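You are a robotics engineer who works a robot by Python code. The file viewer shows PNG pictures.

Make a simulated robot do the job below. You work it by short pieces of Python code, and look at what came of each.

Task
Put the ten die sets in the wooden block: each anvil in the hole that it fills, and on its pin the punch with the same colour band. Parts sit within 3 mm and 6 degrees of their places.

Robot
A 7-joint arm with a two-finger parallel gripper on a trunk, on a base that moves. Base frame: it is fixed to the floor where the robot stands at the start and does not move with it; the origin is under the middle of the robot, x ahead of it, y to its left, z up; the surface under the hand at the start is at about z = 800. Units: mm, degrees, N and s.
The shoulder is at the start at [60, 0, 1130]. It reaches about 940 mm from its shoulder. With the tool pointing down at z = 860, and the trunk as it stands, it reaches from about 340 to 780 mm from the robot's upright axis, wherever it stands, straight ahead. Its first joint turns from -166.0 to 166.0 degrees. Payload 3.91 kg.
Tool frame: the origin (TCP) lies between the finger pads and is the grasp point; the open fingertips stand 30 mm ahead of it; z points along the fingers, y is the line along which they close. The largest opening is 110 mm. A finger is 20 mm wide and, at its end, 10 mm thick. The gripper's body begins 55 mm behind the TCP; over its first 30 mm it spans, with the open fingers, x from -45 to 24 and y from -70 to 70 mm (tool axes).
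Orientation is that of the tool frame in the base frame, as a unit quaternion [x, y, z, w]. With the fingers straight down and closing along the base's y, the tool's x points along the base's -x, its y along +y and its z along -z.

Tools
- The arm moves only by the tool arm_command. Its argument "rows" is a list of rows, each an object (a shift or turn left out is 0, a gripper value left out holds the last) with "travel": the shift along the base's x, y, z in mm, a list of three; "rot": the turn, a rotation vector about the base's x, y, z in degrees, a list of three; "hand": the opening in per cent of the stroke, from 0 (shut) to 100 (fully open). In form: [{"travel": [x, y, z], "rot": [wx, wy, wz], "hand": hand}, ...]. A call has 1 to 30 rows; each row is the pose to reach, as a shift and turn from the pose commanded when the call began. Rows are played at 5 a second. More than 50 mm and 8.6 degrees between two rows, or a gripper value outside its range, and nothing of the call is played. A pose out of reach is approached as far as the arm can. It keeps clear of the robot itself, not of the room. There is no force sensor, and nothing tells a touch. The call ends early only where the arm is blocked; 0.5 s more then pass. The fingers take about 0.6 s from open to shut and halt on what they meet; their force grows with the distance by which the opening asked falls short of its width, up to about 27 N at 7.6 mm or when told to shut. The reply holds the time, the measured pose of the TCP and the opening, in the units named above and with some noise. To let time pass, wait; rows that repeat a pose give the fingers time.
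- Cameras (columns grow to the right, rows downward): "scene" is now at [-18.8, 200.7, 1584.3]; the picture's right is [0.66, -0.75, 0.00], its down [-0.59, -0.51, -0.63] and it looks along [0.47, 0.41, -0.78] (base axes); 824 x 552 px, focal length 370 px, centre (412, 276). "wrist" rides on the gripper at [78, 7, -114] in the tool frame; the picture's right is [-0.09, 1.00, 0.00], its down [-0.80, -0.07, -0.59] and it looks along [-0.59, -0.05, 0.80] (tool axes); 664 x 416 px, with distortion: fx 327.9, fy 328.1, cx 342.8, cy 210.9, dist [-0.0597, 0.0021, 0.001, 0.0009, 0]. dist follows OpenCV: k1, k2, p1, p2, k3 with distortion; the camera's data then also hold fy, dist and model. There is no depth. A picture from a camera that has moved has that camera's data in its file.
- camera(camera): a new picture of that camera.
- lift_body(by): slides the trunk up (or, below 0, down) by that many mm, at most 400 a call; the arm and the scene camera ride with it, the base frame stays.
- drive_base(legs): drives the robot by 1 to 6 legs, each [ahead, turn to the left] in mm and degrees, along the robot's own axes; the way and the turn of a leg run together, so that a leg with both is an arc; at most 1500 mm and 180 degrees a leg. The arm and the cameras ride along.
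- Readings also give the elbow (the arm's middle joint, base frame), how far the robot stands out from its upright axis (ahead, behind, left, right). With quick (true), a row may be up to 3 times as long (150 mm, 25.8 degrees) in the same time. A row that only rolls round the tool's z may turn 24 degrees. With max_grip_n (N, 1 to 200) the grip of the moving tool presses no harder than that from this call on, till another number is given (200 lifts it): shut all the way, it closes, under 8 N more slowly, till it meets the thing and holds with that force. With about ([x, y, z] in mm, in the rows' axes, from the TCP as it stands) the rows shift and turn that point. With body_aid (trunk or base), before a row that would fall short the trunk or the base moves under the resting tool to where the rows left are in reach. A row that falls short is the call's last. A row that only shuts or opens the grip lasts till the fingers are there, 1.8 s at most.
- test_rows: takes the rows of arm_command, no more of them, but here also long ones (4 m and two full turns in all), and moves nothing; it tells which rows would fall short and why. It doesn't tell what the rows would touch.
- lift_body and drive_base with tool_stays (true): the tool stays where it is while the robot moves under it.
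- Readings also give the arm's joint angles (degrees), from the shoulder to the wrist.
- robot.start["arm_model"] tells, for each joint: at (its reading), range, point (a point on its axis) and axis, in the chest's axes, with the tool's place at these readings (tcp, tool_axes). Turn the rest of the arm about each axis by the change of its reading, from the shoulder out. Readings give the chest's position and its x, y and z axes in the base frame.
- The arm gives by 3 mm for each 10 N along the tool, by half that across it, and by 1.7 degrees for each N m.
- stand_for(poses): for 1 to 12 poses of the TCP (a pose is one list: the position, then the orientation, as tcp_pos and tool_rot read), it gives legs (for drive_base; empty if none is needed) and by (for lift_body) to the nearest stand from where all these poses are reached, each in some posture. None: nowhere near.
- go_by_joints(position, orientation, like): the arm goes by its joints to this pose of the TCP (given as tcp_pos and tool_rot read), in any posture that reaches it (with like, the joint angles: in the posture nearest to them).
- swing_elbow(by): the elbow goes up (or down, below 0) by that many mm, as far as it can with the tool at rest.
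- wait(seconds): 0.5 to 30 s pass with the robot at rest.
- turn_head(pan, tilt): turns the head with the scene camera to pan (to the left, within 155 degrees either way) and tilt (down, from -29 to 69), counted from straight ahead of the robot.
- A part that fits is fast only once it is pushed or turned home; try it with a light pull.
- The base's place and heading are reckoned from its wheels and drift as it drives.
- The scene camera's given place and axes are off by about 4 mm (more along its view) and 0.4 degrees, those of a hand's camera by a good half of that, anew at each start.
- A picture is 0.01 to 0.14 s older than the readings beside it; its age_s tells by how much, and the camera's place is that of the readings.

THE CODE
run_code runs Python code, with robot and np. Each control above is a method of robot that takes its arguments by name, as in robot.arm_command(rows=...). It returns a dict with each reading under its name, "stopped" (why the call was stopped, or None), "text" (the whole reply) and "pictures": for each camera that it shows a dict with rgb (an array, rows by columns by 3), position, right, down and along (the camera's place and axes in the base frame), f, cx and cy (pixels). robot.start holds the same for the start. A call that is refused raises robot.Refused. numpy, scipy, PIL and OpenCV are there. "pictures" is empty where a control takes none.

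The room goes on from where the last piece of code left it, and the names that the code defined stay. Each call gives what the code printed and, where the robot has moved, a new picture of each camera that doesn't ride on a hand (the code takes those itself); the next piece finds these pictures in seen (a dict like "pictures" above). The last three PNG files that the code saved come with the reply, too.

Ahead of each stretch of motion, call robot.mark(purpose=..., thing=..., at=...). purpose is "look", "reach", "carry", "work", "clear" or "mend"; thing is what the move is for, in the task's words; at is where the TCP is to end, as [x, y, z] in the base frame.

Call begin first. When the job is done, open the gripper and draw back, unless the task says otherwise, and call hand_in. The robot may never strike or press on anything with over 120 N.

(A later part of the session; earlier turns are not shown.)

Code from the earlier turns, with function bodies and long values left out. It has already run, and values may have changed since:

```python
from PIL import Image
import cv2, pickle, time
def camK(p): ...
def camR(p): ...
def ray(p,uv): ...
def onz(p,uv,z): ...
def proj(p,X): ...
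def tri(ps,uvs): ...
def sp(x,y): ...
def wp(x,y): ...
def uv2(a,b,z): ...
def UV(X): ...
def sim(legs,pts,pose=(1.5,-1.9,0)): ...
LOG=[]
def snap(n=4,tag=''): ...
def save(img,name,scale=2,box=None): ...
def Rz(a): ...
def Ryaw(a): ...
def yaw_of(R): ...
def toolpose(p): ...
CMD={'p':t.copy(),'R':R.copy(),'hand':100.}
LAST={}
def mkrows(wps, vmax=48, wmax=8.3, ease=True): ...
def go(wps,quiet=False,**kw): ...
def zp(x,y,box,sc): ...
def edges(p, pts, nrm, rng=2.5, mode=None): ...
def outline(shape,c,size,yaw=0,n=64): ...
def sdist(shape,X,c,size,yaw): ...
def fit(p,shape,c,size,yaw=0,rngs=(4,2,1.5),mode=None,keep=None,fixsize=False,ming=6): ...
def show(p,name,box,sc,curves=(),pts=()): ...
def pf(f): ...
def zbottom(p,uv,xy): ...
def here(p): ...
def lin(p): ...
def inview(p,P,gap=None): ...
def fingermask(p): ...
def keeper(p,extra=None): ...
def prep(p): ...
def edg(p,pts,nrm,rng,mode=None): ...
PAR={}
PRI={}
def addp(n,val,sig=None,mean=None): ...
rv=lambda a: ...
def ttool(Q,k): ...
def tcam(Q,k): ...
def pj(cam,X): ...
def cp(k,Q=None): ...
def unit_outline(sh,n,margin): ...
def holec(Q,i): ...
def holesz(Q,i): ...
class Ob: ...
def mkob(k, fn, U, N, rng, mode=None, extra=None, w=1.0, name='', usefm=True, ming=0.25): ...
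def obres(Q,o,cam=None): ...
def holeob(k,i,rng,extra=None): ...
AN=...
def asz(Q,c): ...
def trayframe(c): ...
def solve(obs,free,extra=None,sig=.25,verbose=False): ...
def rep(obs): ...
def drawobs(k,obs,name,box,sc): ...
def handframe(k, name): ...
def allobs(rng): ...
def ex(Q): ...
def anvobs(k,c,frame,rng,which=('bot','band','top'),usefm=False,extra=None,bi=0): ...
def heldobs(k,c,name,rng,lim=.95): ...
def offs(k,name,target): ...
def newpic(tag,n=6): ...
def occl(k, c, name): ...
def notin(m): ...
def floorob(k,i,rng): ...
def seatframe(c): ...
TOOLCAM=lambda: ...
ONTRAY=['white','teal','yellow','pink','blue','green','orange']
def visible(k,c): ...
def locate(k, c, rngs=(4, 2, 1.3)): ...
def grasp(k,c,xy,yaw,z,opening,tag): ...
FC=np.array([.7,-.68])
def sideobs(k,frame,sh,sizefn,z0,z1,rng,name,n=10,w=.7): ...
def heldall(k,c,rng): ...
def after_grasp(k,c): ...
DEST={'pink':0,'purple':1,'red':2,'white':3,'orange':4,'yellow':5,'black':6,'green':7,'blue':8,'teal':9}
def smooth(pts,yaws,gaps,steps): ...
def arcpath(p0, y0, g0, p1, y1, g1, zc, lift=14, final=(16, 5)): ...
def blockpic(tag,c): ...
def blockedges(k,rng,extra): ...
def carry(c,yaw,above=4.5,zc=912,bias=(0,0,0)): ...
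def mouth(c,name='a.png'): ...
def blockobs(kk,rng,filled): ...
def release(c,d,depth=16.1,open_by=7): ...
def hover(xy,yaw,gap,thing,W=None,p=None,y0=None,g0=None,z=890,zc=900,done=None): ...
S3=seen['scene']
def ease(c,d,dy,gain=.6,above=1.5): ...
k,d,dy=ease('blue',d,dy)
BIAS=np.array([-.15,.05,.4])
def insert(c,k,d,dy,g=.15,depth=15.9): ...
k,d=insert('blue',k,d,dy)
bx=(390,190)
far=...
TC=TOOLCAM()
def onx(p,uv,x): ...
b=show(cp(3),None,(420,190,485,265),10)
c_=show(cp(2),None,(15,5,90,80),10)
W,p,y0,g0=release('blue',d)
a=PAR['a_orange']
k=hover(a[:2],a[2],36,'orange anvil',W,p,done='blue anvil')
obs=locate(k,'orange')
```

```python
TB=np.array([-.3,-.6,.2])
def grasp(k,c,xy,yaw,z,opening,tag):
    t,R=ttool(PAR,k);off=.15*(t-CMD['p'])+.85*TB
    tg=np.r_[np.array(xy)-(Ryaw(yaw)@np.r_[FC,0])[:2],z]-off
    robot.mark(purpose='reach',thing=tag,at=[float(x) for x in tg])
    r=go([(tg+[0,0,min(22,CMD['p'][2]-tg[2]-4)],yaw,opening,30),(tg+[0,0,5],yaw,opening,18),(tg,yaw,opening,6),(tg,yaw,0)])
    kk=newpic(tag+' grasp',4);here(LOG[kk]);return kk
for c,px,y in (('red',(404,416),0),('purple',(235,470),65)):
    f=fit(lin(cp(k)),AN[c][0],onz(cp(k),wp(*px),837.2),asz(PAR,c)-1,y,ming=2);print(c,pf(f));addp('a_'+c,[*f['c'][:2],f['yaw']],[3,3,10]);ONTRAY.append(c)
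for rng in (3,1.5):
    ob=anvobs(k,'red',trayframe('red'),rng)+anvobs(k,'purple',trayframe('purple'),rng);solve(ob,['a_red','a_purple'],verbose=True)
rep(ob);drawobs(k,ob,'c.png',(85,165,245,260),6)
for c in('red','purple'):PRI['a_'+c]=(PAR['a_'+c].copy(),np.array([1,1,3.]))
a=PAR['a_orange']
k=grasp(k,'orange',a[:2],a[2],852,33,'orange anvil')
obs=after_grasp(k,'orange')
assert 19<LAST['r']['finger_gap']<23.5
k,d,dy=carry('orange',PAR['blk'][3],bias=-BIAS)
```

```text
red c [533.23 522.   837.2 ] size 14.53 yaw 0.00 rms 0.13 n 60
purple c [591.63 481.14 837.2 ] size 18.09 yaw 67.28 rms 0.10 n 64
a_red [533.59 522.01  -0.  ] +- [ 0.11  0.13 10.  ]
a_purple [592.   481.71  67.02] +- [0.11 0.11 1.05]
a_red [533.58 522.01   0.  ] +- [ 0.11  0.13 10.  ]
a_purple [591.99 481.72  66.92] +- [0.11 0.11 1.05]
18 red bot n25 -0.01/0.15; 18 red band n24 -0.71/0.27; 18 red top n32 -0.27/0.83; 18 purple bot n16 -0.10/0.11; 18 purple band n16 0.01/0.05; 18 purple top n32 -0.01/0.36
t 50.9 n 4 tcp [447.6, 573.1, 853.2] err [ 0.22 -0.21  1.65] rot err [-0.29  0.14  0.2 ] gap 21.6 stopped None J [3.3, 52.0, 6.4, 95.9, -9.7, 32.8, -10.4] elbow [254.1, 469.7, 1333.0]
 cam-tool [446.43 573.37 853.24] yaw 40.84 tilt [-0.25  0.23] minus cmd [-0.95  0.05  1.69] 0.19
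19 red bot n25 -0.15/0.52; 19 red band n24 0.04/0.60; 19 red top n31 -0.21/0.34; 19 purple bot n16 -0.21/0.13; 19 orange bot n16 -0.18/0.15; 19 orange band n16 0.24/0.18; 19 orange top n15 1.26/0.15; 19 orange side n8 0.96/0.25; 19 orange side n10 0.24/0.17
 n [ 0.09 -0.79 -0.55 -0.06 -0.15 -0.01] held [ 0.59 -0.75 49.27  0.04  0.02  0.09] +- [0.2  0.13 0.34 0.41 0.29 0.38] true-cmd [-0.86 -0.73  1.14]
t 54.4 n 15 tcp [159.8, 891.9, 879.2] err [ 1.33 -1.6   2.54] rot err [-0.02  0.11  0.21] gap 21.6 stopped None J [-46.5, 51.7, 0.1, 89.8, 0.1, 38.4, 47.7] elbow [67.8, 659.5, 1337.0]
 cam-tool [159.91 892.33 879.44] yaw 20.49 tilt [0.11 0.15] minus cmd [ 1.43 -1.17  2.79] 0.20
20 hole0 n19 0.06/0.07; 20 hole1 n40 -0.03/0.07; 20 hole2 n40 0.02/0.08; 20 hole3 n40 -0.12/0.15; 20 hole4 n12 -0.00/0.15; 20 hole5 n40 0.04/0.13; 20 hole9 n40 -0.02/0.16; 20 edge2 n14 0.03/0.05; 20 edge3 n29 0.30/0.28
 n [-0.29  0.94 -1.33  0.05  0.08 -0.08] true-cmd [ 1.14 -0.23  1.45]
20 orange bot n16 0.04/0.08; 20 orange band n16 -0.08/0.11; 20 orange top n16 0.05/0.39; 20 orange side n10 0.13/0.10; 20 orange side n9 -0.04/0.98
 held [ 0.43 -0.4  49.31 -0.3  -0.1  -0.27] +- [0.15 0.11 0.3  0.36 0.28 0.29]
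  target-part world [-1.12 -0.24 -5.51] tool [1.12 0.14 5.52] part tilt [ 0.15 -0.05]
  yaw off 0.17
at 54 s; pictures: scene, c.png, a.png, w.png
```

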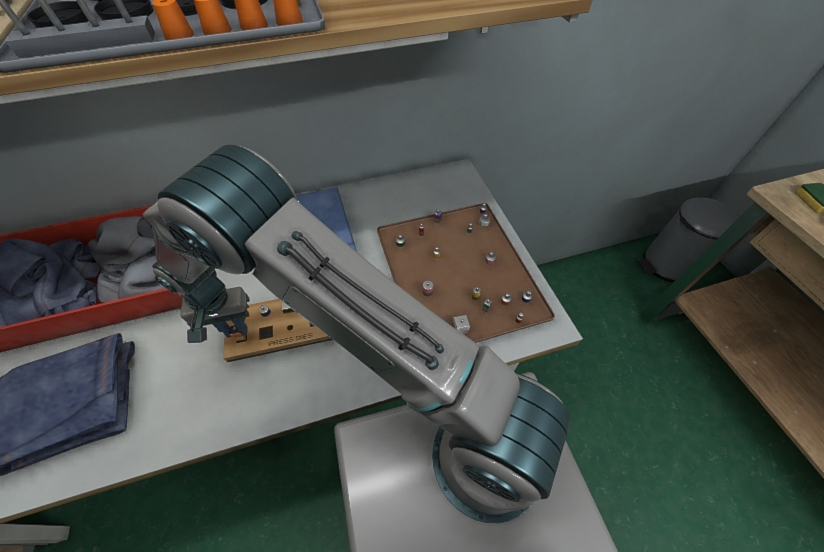

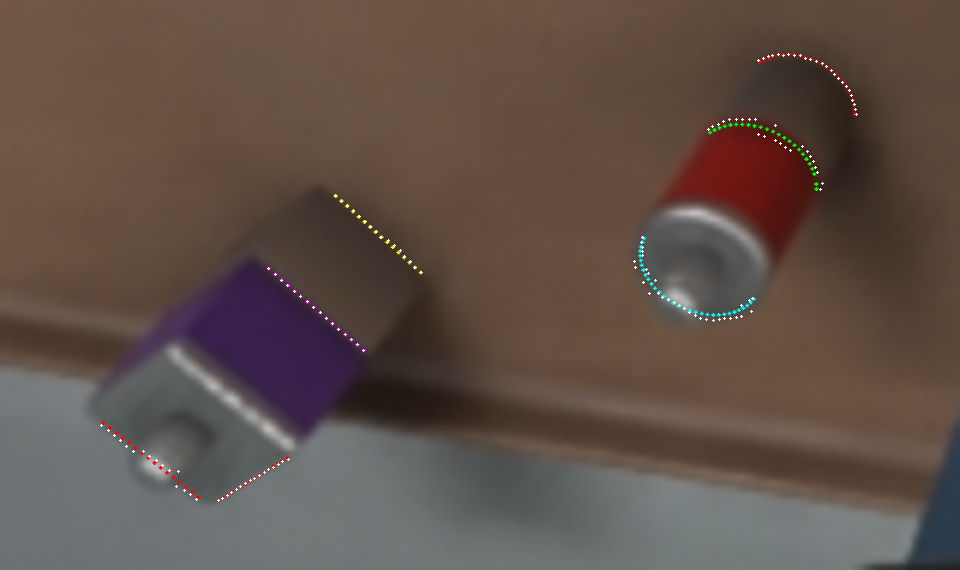

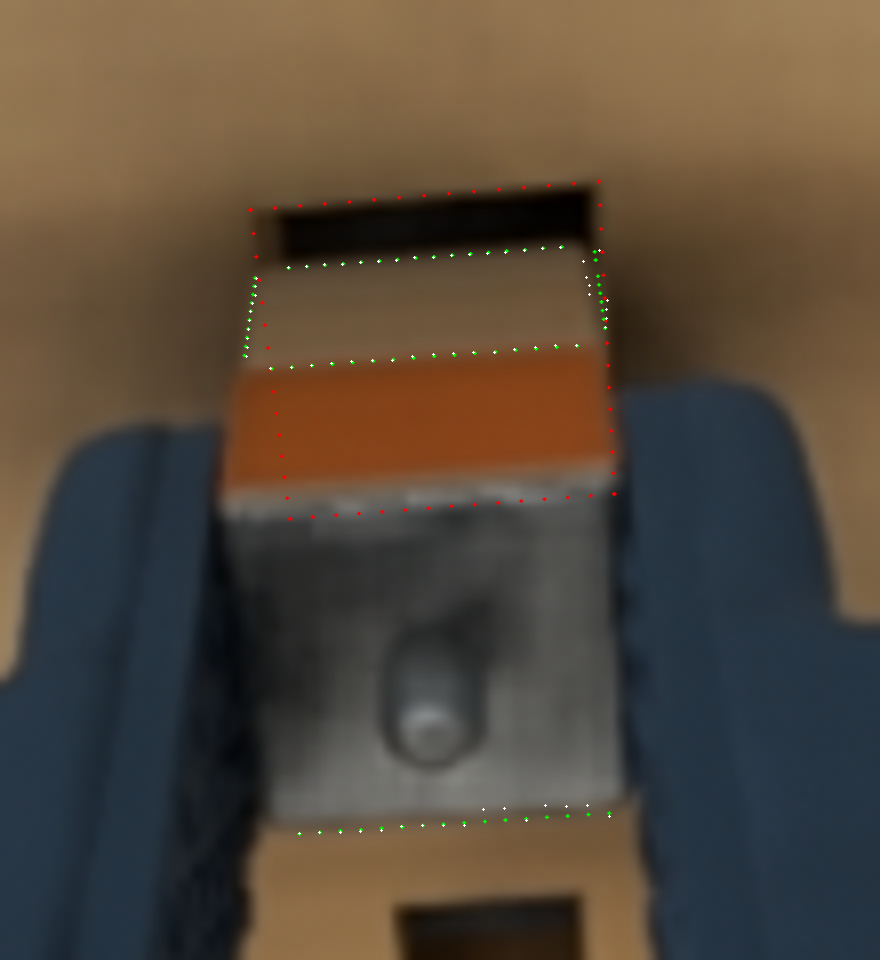

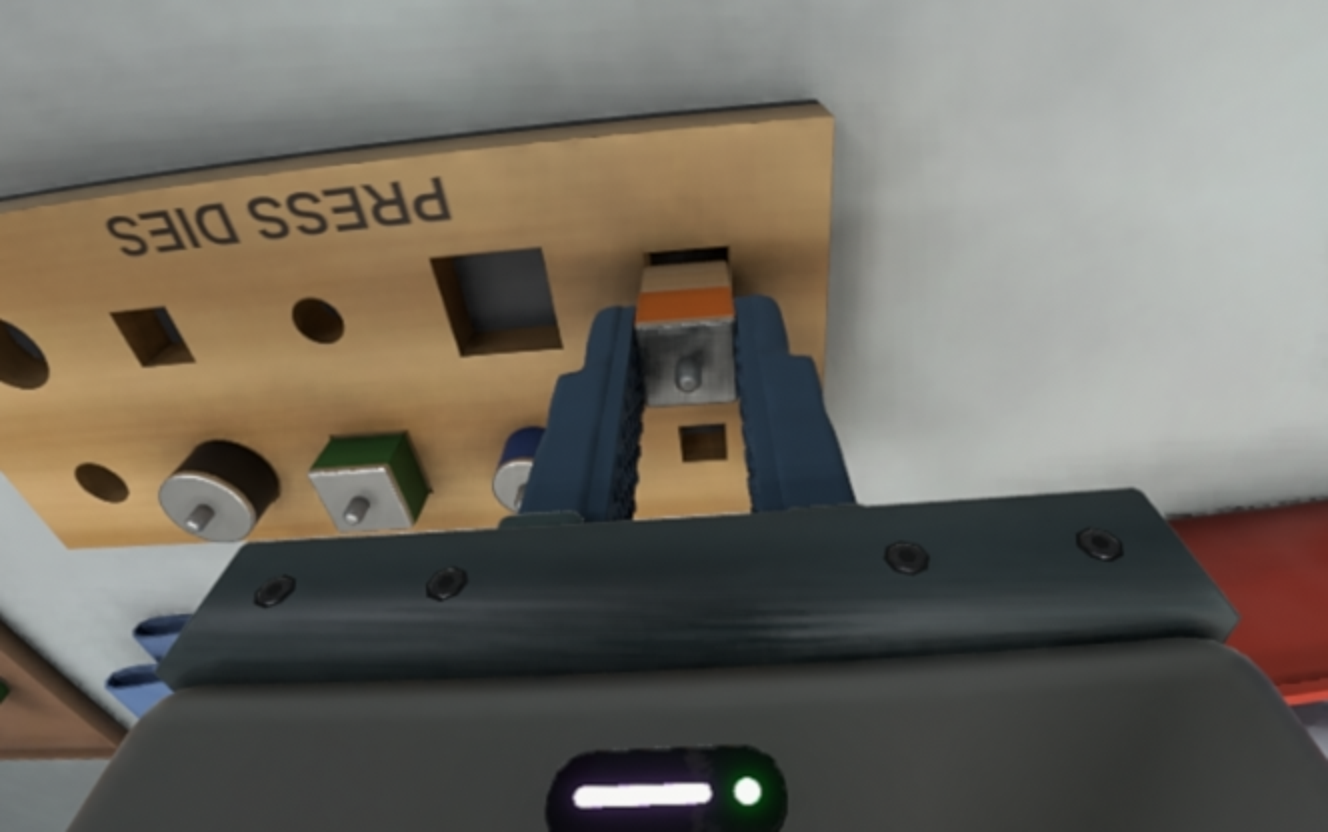

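```python
PAR['h_orange'][1]=-.62
d=offs(k,'h_orange',holec(PAR,4))
k,d=insert('orange',k,d,dy,g=.35)
```

```text
target-part world [-1.2  -0.03 -5.51] tool [1.12 0.37 5.52] part tilt [ 0.15 -0.05]
 corr [-0.36 -0.21 -4.83]
t 55.6 n 5 tcp [158.5, 892.3, 858.0] err [ 0.39 -0.98  2.07] rot err [-0.04  0.23 -0.04] gap 21.6 stopped None J [-46.6, 54.1, 0.1, 89.3, 0.1, 36.6, 47.7] elbow [67.9, 671.5, 1322.5]
 cam-tool [158.35 893.14 858.4 ] yaw 20.47 tilt [0.03 0.08] minus cmd [ 0.24 -0.14  2.47] -0.08
21 hole1 n40 0.01/0.07; 21 hole2 n40 0.03/0.07; 21 hole3 n40 -0.02/0.14; 21 hole5 n39 0.07/0.06; 21 hole9 n40 -0.08/0.18; 21 edge3 n29 0.05/0.76
 n [ 0.53  0.06 -0.92  0.09  0.11 -0.03] true-cmd [ 0.76 -0.09  1.56]
  target-part world [-0.49  0.07 15.11] tool [  0.48   0.28 -15.11] part tilt [ 0.12 -0.09]
21 orange band n16 -0.04/0.14; 21 orange top n16 1.24/0.53
at 56 s; pictures: scene, a.png
```

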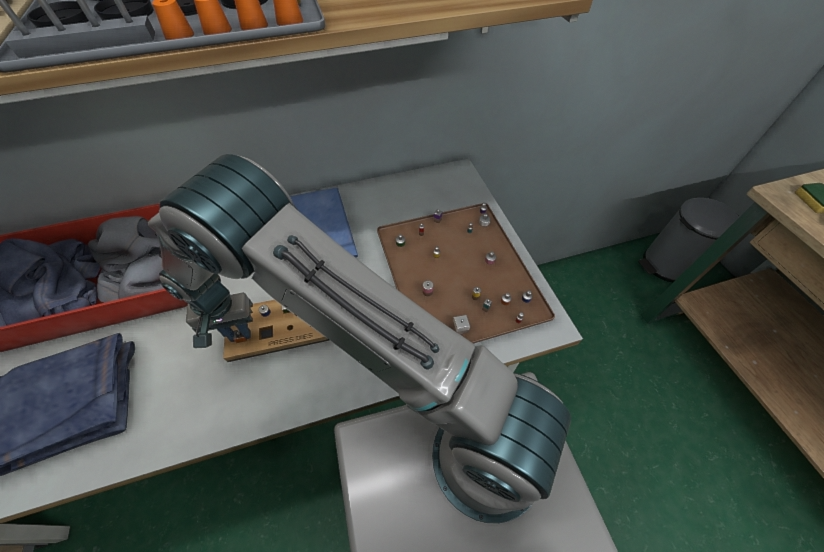

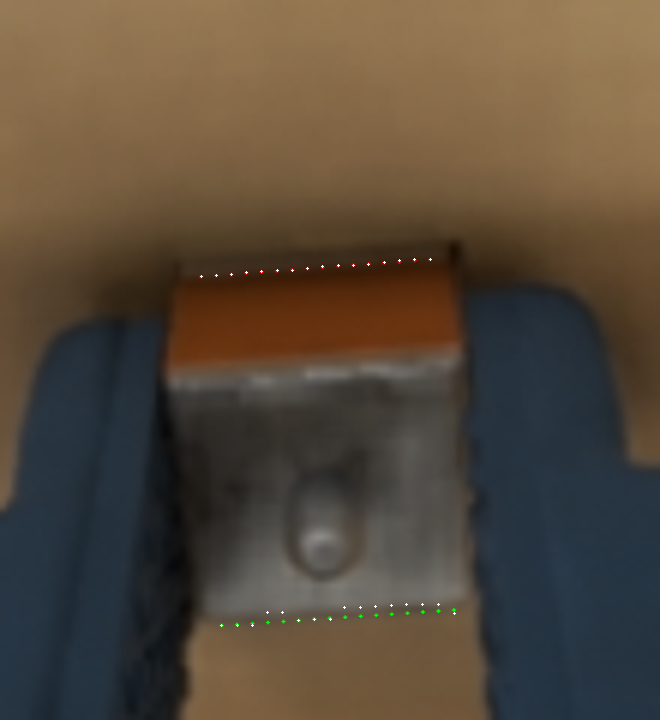

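```python
W,p,y0,g0=release('orange',d)
PAR['a_purple'][2]-=90;PRI['a_purple']=(PAR['a_purple'].copy(),np.array([1,1,3.]))
a=PAR['a_purple']
k=hover(a[:2],a[2],32,'purple anvil',W,p,done='orange anvil')
obs=locate(k,'purple');drawobs(k,obs,'b.png',(290,90,400,200),6)
```

```text
t 60.8 n 18 tcp [592.2, 478.7, 891.5] err [-0.7  -3.37  1.5 ] rot err [0.14 0.09 0.01] gap 31.7 stopped None J [7.7, 61.8, -7.1, 65.4, 8.0, 53.2, 28.8] elbow [290.1, 441.8, 1274.3]
 cam-tool [593.54 479.44 890.74] yaw -23.01 tilt [0.11 0.07] minus cmd [ 0.65 -2.62  0.74] 0.07
22 purple bot n16 -0.06/0.11; 22 purple band n16 0.09/0.15; 22 purple top n32 0.03/0.13
 n [ 0.64  0.19  0.35  0.   -0.02 -0.  ] a [590.69 481.34 -22.45] true-cmd [ 1.29 -2.44  1.09]
at 61 s; pictures: scene, w.png, b.png
```

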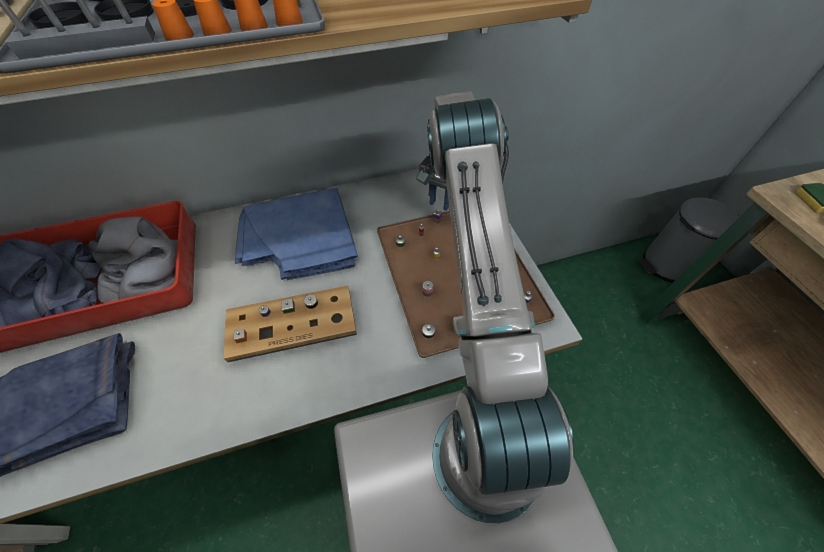

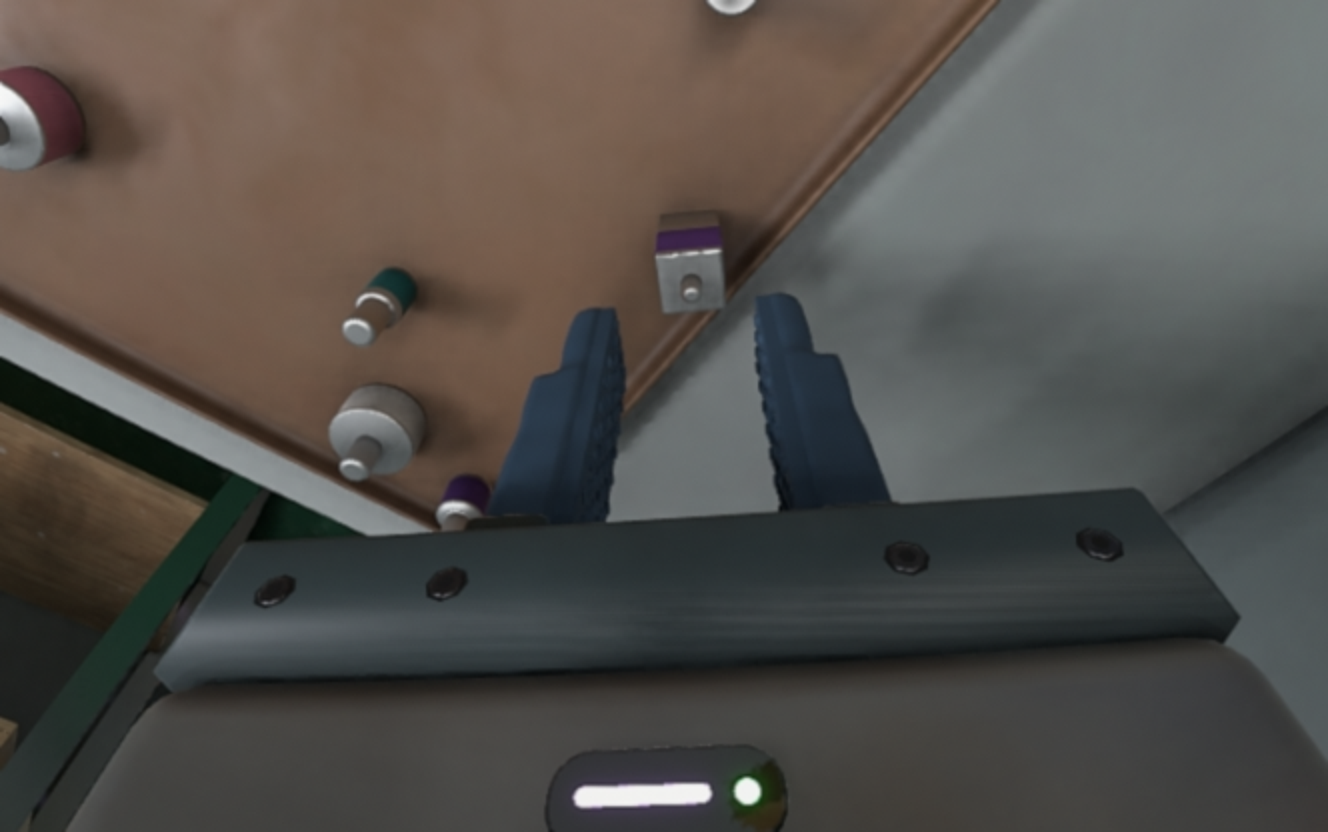

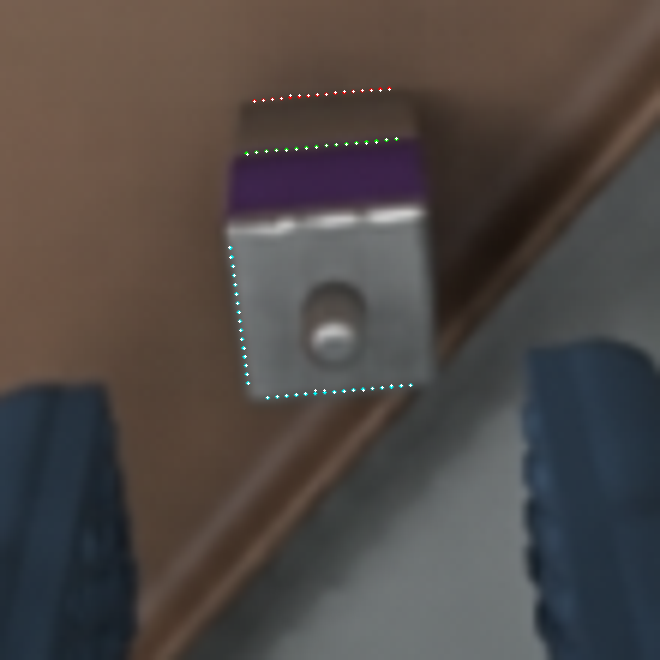

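```python
P0={'green':(491.4,574.5),'pink':(461.3,330.5),'yellow':(461.2,474.1)}
for c,(kk,px) in {'teal':(22,(359,330)),'white':(22,(355,467)),'purple':(13,(21,617)),'orange':(1,(328,186)),'blue':(1,(220,186)),'red':(1,(260,55)),'black':(1,(764,64))}.items():
    P0[c]=tuple(onz(cp(kk),wp(*px),835.7)[:2])
print(P0)
for c in P0: addp('p_'+c,P0[c],3)
addp('psz',[14,4],[2,.3]);addp('ph',[1,15.5,16.5,32.2],2);addp('pst',[9.5,0.3],[2,.5])
def psz(Q,c): return Q['psz'][0]+Q['psz'][1]*AN[c][1]
def pframe(c): return lambda Q:(np.r_[Q['p_'+c],Q['tray'][0]],np.eye(3))
def hor(Nw,d): return np.sum(Nw[:,:2]*d[:,:2],1)/np.linalg.norm(d[:,:2],axis=1)*np.minimum(1,np.linalg.norm(d[:,:2],axis=1)/.35)
def punobs(k,c,frame,rng,which=('b0','b1','sh','tip','side'),usefm=False,extra=None):
    U,N=unit_outline('o',48,0);out=[];cam=tcam(PAR,k);o,R=frame(PAR)
    X=np.r_[o+(U*(PAR['pst'][0]+3)+[0,0,20])@R.T,o+(U*(PAR['pst'][0]+3)+[0,0,33])@R.T];m=np.zeros((416,664),np.uint8)
    cv2.fillConvexPoly(m,cv2.convexHull(np.round(np.clip(pj(cam,X),-2000,2000)).astype(np.int32)),1);ns=notin(m>0)
    for nm,zi,sz,vis in (('b0',0,lambda Q:psz(Q,c),lambda a,X,Nw,d:hor(Nw,d)>.3),('b1',1,lambda Q:psz(Q,c),lambda a,X,Nw,d:hor(Nw,d)>.3),
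        ('sh',2,lambda Q:psz(Q,c)-Q['pst'][1],lambda a,X,Nw,d:(hor(Nw,d)<.05)&ns(a,X,Nw,d)),('tip',3,lambda Q:Q['pst'][0],lambda a,X,Nw,d:hor(Nw,d)<0)):
        if nm not in which: continue
        def fn(Q,U,zi=zi,sz=sz):
            o,R=frame(Q);return o+(U*sz(Q)+[0,0,Q['ph'][zi]])@R.T
        vv=vis if extra is None else (lambda a,X,Nw,d,vis=vis:vis(a,X,Nw,d)&extra(a,X,Nw,d))
        out.append(mkob(k,fn,U,N,rng,None,vv,w=.5,name=c+' '+nm,usefm=usefm))
    if 'side' in which: out+=sideobs(k,frame,'o',lambda Q:psz(Q,c),3,13,rng,c,w=.5)
    return [o for o in out if o is not None]
PV={1:['black','red','blue','orange','pink','yellow'],2:['blue','green'],3:['pink','yellow'],9:['pink'],10:['yellow'],13:['yellow','teal','purple'],18:['yellow'],22:['teal','white'],11:['green']}
ims=[]
for kk,c in [(1,'black'),(2,'blue'),(2,'green'),(3,'pink'),(18,'yellow'),(22,'teal'),(22,'white'),(13,'purple'),(1,'red'),(1,'orange')]:
    o=np.r_[PAR['p_'+c],PAR['tray'][0]];a=pj(tcam(PAR,kk),o+[0,0,15])[0];U,_=unit_outline('o',32,0)
    x0=int(np.clip(a[0]-35,0,594));y0=int(np.clip(a[1]-35,0,346))
    ims.append(show(cp(kk),None,(x0,y0,x0+70,y0+70),5,[o+U*psz(PAR,c)+[0,0,1],o+U*psz(PAR,c)+[0,0,16],o+U*9.5+[0,0,32.2]]))
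Image.fromarray(np.vstack([np.hstack(ims[:5]),np.hstack(ims[5:])])).save('a.png')
```

```text
{'green': (491.4, 574.5), 'pink': (461.3, 330.5), 'yellow': (461.2, 474.1), 'teal': (np.float64(558.4559763672628), np.float64(388.83969564720024)), 'white': (np.float64(596.6693045697498), np.float64(349.4102262035467)), 'purple': (np.float64(633.1347204893266), np.float64(354.92118251551295)), 'orange': (np.float64(335.5828434521426), np.float64(294.71024538526973)), 'blue': (np.float64(349.5811568590547), np.float64(243.00556479239154)), 'red': (np.float64(285.1347454054094), np.float64(265.1253592788232)), 'black': (np.float64(229.77369068261035), np.float64(473.29486560432593))}
at 61 s; pictures: a.png
```

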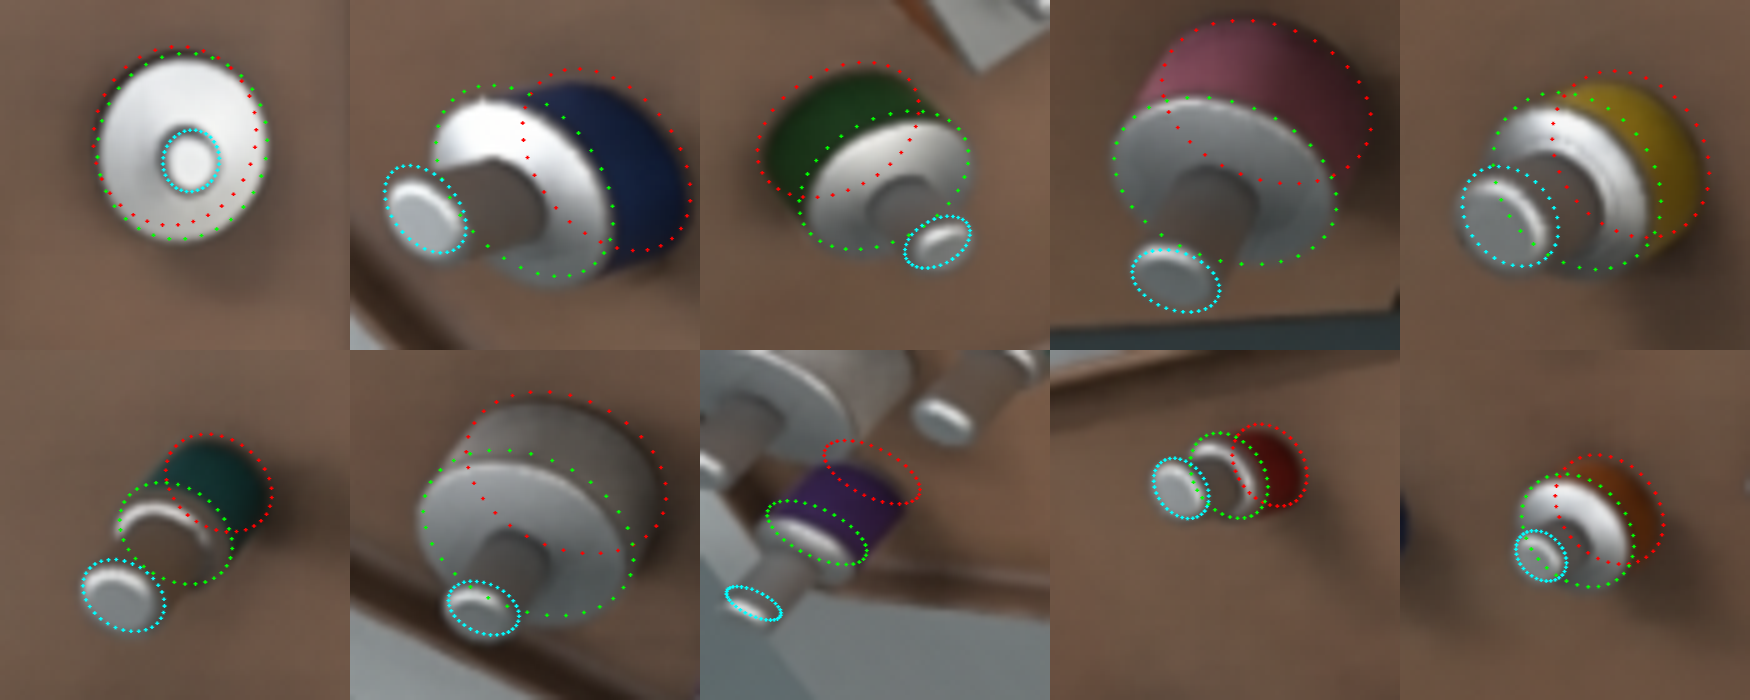

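```python
class TD(dict):
    def __init__(s,d): super().__init__(d);s.used=set()
    def __getitem__(s,k): s.used.add(k);return super().__getitem__(k)
    def get(s,k,d=None): s.used.add(k);return super().get(k,d)
def solve(obs,free,extra=None,sig=.25,verbose=False,iters=12):
    obs=[o for o in obs if o is not None];free=list(dict.fromkeys(free))
    sl={};i=0
    for n in free: sl[n]=slice(i,i+len(PAR[n]));i+=len(PAR[n])
    mu=np.concatenate([PRI[n][0] for n in free]);sg=np.concatenate([PRI[n][1] for n in free])
    fs=[(lambda Q,o=o:obres(Q,o)*o.w/sig,True) for o in obs]
    if extra is not None: fs.append((lambda Q:np.array(extra(Q),float),False))
    deps=[]
    for f,_ in fs: T=TD(PAR);f(T);deps.append([n for n in free if n in T.used])
    Js=None
    for it in range(iters):
        x=np.concatenate([PAR[n] for n in free]);Hh=np.diag(1/sg**2);g=(x-mu)/sg**2
        rs=[f(PAR) for f,_ in fs]
        if it%4==0:
            Js=[]
            for (f,_),dp,r in zip(fs,deps,rs):
                J=[];ix=[]
                for n in dp:
                    for j in range(len(PAR[n])):
                        Q=dict(PAR);a=PAR[n].copy();a[j]+=1e-3;Q[n]=a;J.append((f(Q)-r)/1e-3);ix.append(sl[n].start+j)
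                Js.append((np.array(J).T,np.array(ix,int)))
        for (f,rob),r,(J,ix) in zip(fs,rs,Js):
            if len(ix)==0: continue
            w_=.36/(1+r*r) if rob else np.ones(len(r))
            Hh[np.ix_(ix,ix)]+=J.T@(J*w_[:,None]);g[ix]+=J.T@(w_*r)
        x=x-np.linalg.solve(Hh,g)
        for n in free: PAR[n]=x[sl[n]].copy()
    sd=np.sqrt(np.diag(np.linalg.inv(Hh)));SD={n:sd[sl[n]] for n in free}
    if verbose:
        for n in free: print(n,PAR[n],'+-',SD[n])
    return SD
PAR['psz'][:]=[13.3,4];PAR['ph'][:]=[1.5,16,17,32.2]
t0=time.time()
for rng in (3.5,2.5):
    obs=[o for kk,cs in PV.items() for c in cs for o in punobs(kk,c,pframe(c),rng)]
    solve(obs,['psz','ph','pst']+['p_'+c for c in P0],sig=.6)
AV={0:['white','pink','yellow','black'],1:['white','teal','yellow','pink','blue','green','orange'],2:['black','green','orange'],3:['green','orange'],9:['blue','green'],10:['blue'],13:['pink','blue','orange'],14:['pink'],18:['orange','red','purple'],19:['red'],22:['purple']}
PV[14]=['yellow'];PV[19]=['yellow']
BV={0:[],1:[],4:[],11:[6],15:[6,7],20:[6,7,8],21:[6,7,8,4]}
for c in AN: PRI['a_'+c]=(PRI['a_'+c][0],np.array([5,5,5.]))
for rng in (2,1.3):
    obs=[o for kk,cs in PV.items() for c in cs for o in punobs(kk,c,pframe(c),rng)]+[o for kk,cs in AV.items() for c in cs for o in anvobs(kk,c,trayframe(c),rng)]
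    for kk,fl in BV.items(): obs+=blockobs(kk,rng,fl) if kk!=1 else [holeob(1,i,rng) for i in (0,1,5,6)]
    obs=[o for o in obs if o is not None]
    fr=['he','blk','tray','psz','ph','pst','ah']+['p_'+c for c in P0]+['a_'+c for c in AN]+['n%d'%kk for kk in sorted({o.k for o in obs})]
    SAVE={n:PAR[n].copy() for n in PAR} if rng==2 else SAVE
    solve(obs,fr,verbose=rng<2)
print(time.time()-t0)
ims=[]
for kk,c in [(1,'black'),(2,'blue'),(2,'green'),(3,'pink'),(18,'yellow'),(22,'teal'),(22,'white'),(13,'purple'),(1,'red'),(1,'orange')]:
    o=np.r_[PAR['p_'+c],PAR['tray'][0]];a=pj(tcam(PAR,kk),o+[0,0,15])[0]
    x0=int(np.clip(a[0]-35,0,594));y0=int(np.clip(a[1]-35,0,346))
    ims.append(drawobs(kk,obs,None,(x0,y0,x0+70,y0+70),5))
Image.fromarray(np.vstack([np.hstack(ims[:5]),np.hstack(ims[5:])])).save('a.png')
```

```text
he [ 0.43 -0.53  0.91 -0.01  0.31 -0.07] +- [0.48 0.5  2.23 0.04 0.04 0.06]
blk [220.52 800.43 824.6   20.33] +- [0.53 0.49 2.24 0.06]
tray [804.95] +- [2.25]
psz [14.07  3.98] +- [0.09 0.04]
ph [-0.42 17.39 17.11 32.48] +- [0.28 0.26 0.31 0.27]
pst [7.2  0.98] +- [0.15 0.15]
ah [16.32 33.7 ] +- [0.08 0.11]
p_green [492.38 575.87] +- [0.56 0.58]
p_pink [460.61 330.93] +- [0.51 0.54]
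p_yellow [461.97 474.04] +- [0.49 0.5 ]
p_teal [558.31 388.24] +- [0.59 0.57]
p_white [596.69 348.49] +- [0.65 0.66]
p_purple [633.13 354.92] +- [3. 3.]
p_orange [336.81 293.86] +- [0.49 0.52]
p_blue [350.12 242.58] +- [0.5  0.55]
p_red [286.29 264.08] +- [0.49 0.54]
p_black [230.08 473.36] +- [0.47 0.48]
a_black [417.72 418.22   0.  ] +- [0.47 0.5  5.  ]
a_pink [341.13 486.38  -4.82] +- [0.46 0.48 4.92]
a_blue [350.85 537.24  -0.25] +- [0.47 0.49 4.99]
a_yellow [339.98 367.51   0.02] +- [0.47 0.48 5.  ]
a_red [532.35 522.13  -0.02] +- [0.54 0.55 5.  ]
a_white [249.73 400.44  18.08] +- [0.46 0.47 0.5 ]
a_green [410.6  522.22  18.55] +- [0.47 0.5  0.2 ]
a_orange [446.11 571.36  40.48] +- [0.5  0.53 0.36]
a_purple [590.01 481.67 -22.59] +- [0.6  0.57 0.55]
a_teal [308.77 341.34 -28.06] +- [0.47 0.48 1.36]
n0 [-0.22 -0.18  0.4  -0.11 -0.04  0.1 ] +- [0.27 0.34 0.27 0.05 0.06 0.04]
n1 [ 0.42 -0.05  0.45 -0.01 -0.06 -0.05] +- [0.3  0.26 0.26 0.05 0.06 0.04]
n2 [-0.98 -0.14  0.3   0.03  0.12 -0.01] +- [0.28 0.28 0.22 0.07 0.08 0.05]
n3 [ 0.68  0.41  0.03 -0.01 -0.01  0.06] +- [0.27 0.26 0.23 0.07 0.09 0.06]
n4 [ 0.2  -0.2   0.08 -0.02 -0.03  0.04] +- [0.26 0.25 0.22 0.05 0.06 0.04]
n9 [ 0.29 -1.77 -1.06  0.15  0.01 -0.07] +- [0.22 0.22 0.29 0.08 0.1  0.05]
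n10 [-1.21 -0.7  -1.07 -0.    0.02 -0.03] +- [0.2  0.2  0.26 0.11 0.09 0.06]
n11 [ 0.22  0.18  0.41 -0.03 -0.1   0.02] +- [0.24 0.2  0.22 0.04 0.06 0.04]
n13 [ 0.52  1.42  0.76  0.01 -0.03  0.02] +- [0.23 0.23 0.26 0.08 0.07 0.06]
n14 [ 0.44  0.75 -0.1   0.03  0.03  0.02] +- [0.25 0.22 0.29 0.11 0.08 0.07]
n15 [-0.51  0.59  0.81 -0.02 -0.06 -0.02] +- [0.29 0.25 0.22 0.05 0.07 0.04]
n18 [-0.21 -0.5  -0.52  0.06  0.05 -0.06] +- [0.29 0.3  0.31 0.1  0.09 0.08]
n19 [-0.11 -0.32 -0.55  0.04 -0.   -0.02] +- [0.32 0.31 0.32 0.11 0.1  0.09]
n20 [-0.45  0.73 -1.    0.    0.06 -0.05] +- [0.29 0.23 0.24 0.05 0.07 0.05]
n21 [ 0.35 -0.16 -0.55  0.06  0.07 -0.  ] +- [0.29 0.23 0.24 0.06 0.07 0.05]
n22 [ 0.42  0.21  0.31 -0.    0.05  0.01] +- [0.46 0.43 0.41 0.11 0.11 0.11]
23.0410475730896
at 61 s; pictures: a.png
```

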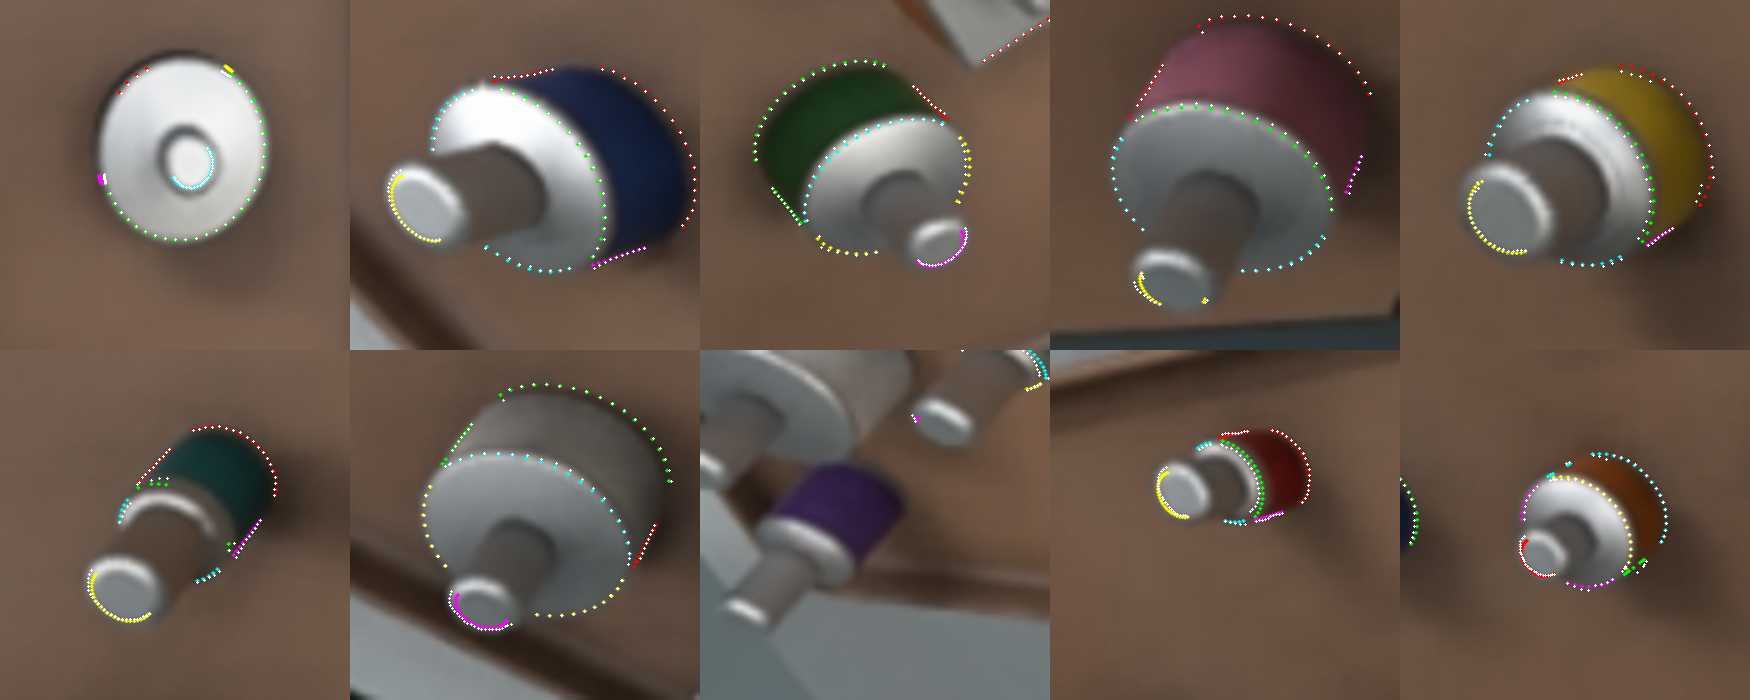

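```python
dz=1.91-PAR['he'][2];PAR['he'][2]+=dz;PAR['blk'][2]-=dz;PAR['tray'][0]-=dz
FC=np.array([.8,-.72]);BIAS=np.array([-.15,-.15,.9])
PUN=list(P0)
for c in AN: PRI['a_'+c]=(PAR['a_'+c].copy(),np.array([.5,.5,2]));PRI['p_'+c]=(PAR['p_'+c].copy(),np.array([.5,.5])*(6 if c=='purple' else 1))
def vis_xy(k,xy):
    cam=tcam(PAR,k);X=np.r_[xy[:2],815];a=pj(cam,X)[0];cz=(X-cam[0])@cam[1]
    return cz[2]>50 and abs(cz[0]/cz[2])<1.2 and 0<a[0]<664 and -10<a[1]<250
def behind_fingers(k):
    # image mask of both fingers, from their geometry
    t,R=ttool(PAR,k);g=LOG[k].get('gap',30)/2;m=np.zeros((416,664),np.uint8)
    for sgn in(1,-1):
        for (y1,z0,z1) in((11,31,0),(16,3,-50)):
            X=np.array([[x,FC[1]+sgn*y,z] for x in(-12,12) for y in(g-.5,g+y1) for z in(z0,z1)])
            cv2.fillConvexPoly(m,cv2.convexHull(np.round(pj(tcam(PAR,k),t+X@R.T)).astype(np.int32)),1)
    return cv2.dilate(m,np.ones((3,3),np.uint8))>0
def trayobs(k,rng,skip=()):
    m=behind_fingers(k);out=[]
    for cc in ONTRAY:
        if 'a_'+cc not in skip and vis_xy(k,PAR['a_'+cc]): out+=anvobs(k,cc,trayframe(cc),rng,extra=notin(m))
    for cc in PUN:
        if 'p_'+cc not in skip and vis_xy(k,PAR['p_'+cc]): out+=punobs(k,cc,pframe(cc),rng,which=('b0','b1','sh','tip'),extra=notin(m))
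    return out
def newpic(tag,n=6):
    p=snap(n,tag);k=len(LOG)-1;addp('n%d'%k,np.zeros(6),[.7,.7,.7,.1,.1,.1]);prep(p);p['gap']=LAST['r']['finger_gap'];p['cmd']=CMD['p'].copy();return k
def locate(k,name,rngs=(4,2,1.3)):
    for rng in rngs:
        obs=trayobs(k,rng);SD=solve(obs,['n%d'%k,name],sig=.5 if rng>3 else .25)
    print(' seen',sorted({o.name.split()[0] for o in obs}));rep([o for o in obs if o.name.split()[0]==name[2:]])
    print(' n',PAR['n%d'%k],name,PAR[name],'true-cmd',ttool(PAR,k)[0]-CMD['p']);return obs
def after_grasp(k,c):
    ONTRAY.remove(c)
    addp('h_'+c,[FC[0],FC[1],CMD['p'][2]-PAR['tray'][0],0,0,0],[3,.07,3,.01 if AN[c][0]=='o' else .4,.2,.4])
    zc=CMD['p'][2]+.7
    for rng in (4,2,1.3):
        obs=trayobs(k,rng)+heldall(k,c,rng)
        SD=solve(obs,['n%d'%k,'h_'+c],lambda Q:[(handframe(k,'h_'+c)(Q)[0][2]-Q['tray'][0])/.1,(ttool(Q,k)[0][2]-zc)/.8],sig=.5 if rng>3 else .25)
    print(' seen',sorted({o.name.split()[0] for o in obs}));print(' n',PAR['n%d'%k],'held',PAR['h_'+c],'+-',SD['h_'+c],'true-cmd',ttool(PAR,k)[0]-CMD['p'])
    m,sg=PRI['h_'+c];m=m.copy();sg=sg.copy();m[2]=PAR['h_'+c][2];sg[2]=.3;PRI['h_'+c]=(m,sg)
    return obs
TB=np.array([-.2,-.7,.5])
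def grasp(k,c,xy,yaw,z,opening,tag):
    t,R=ttool(PAR,k);off=.35*(t-CMD['p'])+.65*TB
    tg=np.r_[np.array(xy)-(Ryaw(yaw)@np.r_[FC,0])[:2],z]-off
    robot.mark(purpose='reach',thing=tag,at=[float(x) for x in tg])
    r=go([(tg+[0,0,min(22,CMD['p'][2]-tg[2]-4)],yaw,opening,30),(tg+[0,0,5],yaw,opening,18),(tg,yaw,opening,6),(tg,yaw,0)])
    kk=newpic(tag+' grasp',4);here(LOG[kk]);return kk
a=PAR['a_purple']
k=grasp(k,'purple',a[:2],a[2],852.5,29,'purple anvil')
obs=after_grasp(k,'purple');drawobs(k,obs,'b.png',(100,60,420,260),4)
assert 15<LAST['r']['finger_gap']<19.5
k,d,dy=carry('purple',PAR['blk'][3],bias=-BIAS)
```

```text
t 62.3 n 4 tcp [592.4, 481.3, 852.6] err [ 1.62 -2.03  0.79] rot err [ 0.11 -0.02  0.11] gap 17.2 stopped None J [7.7, 65.6, -6.8, 64.5, 8.1, 50.3, 28.5] elbow [300.7, 443.5, 1255.1]
 cam-tool [593.39 482.41 853.16] yaw -22.60 tilt [ 0.1  -0.02] minus cmd [ 2.61 -0.91  1.36] -0.00
 seen ['purple', 'red', 'teal']
 n [-0.53 -0.74 -0.93  0.08  0.01 -0.06] held [ 2.11 -0.73 48.3   0.01  0.03 -0.  ] +- [0.13 0.06 0.23 0.33 0.19 0.27] true-cmd [ 2.09 -1.65  0.42]
t 66.0 n 16 tcp [217.4, 740.4, 876.7] err [ 1.57 -1.54  1.2 ] rot err [-0.19  0.43  0.29] gap 17.2 stopped None J [-32.3, 42.5, 0.8, 113.1, -1.1, 24.8, 34.9] elbow [118.6, 591.5, 1385.9]
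 cam-tool [216.4  742.23 876.64] yaw 20.65 tilt [-0.09  0.32] minus cmd [0.57 0.28 1.14] 0.32
24 hole0 n40 0.11/0.11; 24 hole1 n10 -0.03/0.06; 24 hole2 n40 -0.01/0.10; 24 hole3 n40 -0.05/0.10; 24 hole5 n22 0.05/0.11; 24 hole9 n40 -0.05/0.09; 24 edge2 n49 -0.01/0.15; 24 edge3 n11 0.05/0.06
 n [ 0.11 -1.07 -0.29 -0.11 -0.05 -0.03] true-cmd [ 0.67 -0.79  0.85]
24 purple bot n16 0.02/0.09; 24 purple band n16 0.05/0.12; 24 purple top n11 1.36/0.15; 24 purple side n10 1.01/0.05; 24 purple side n10 0.35/0.09
 held [ 1.93 -0.74 48.45  0.08  0.03 -0.16] +- [0.15 0.06 0.29 0.33 0.19 0.27]
  target-part world [-0.78  0.76 -4.31] tool [0.44 0.99 4.31] part tilt [-0.12  0.13]
  yaw off -0.37
at 66 s; pictures: scene, b.png, a.png, w.png
```

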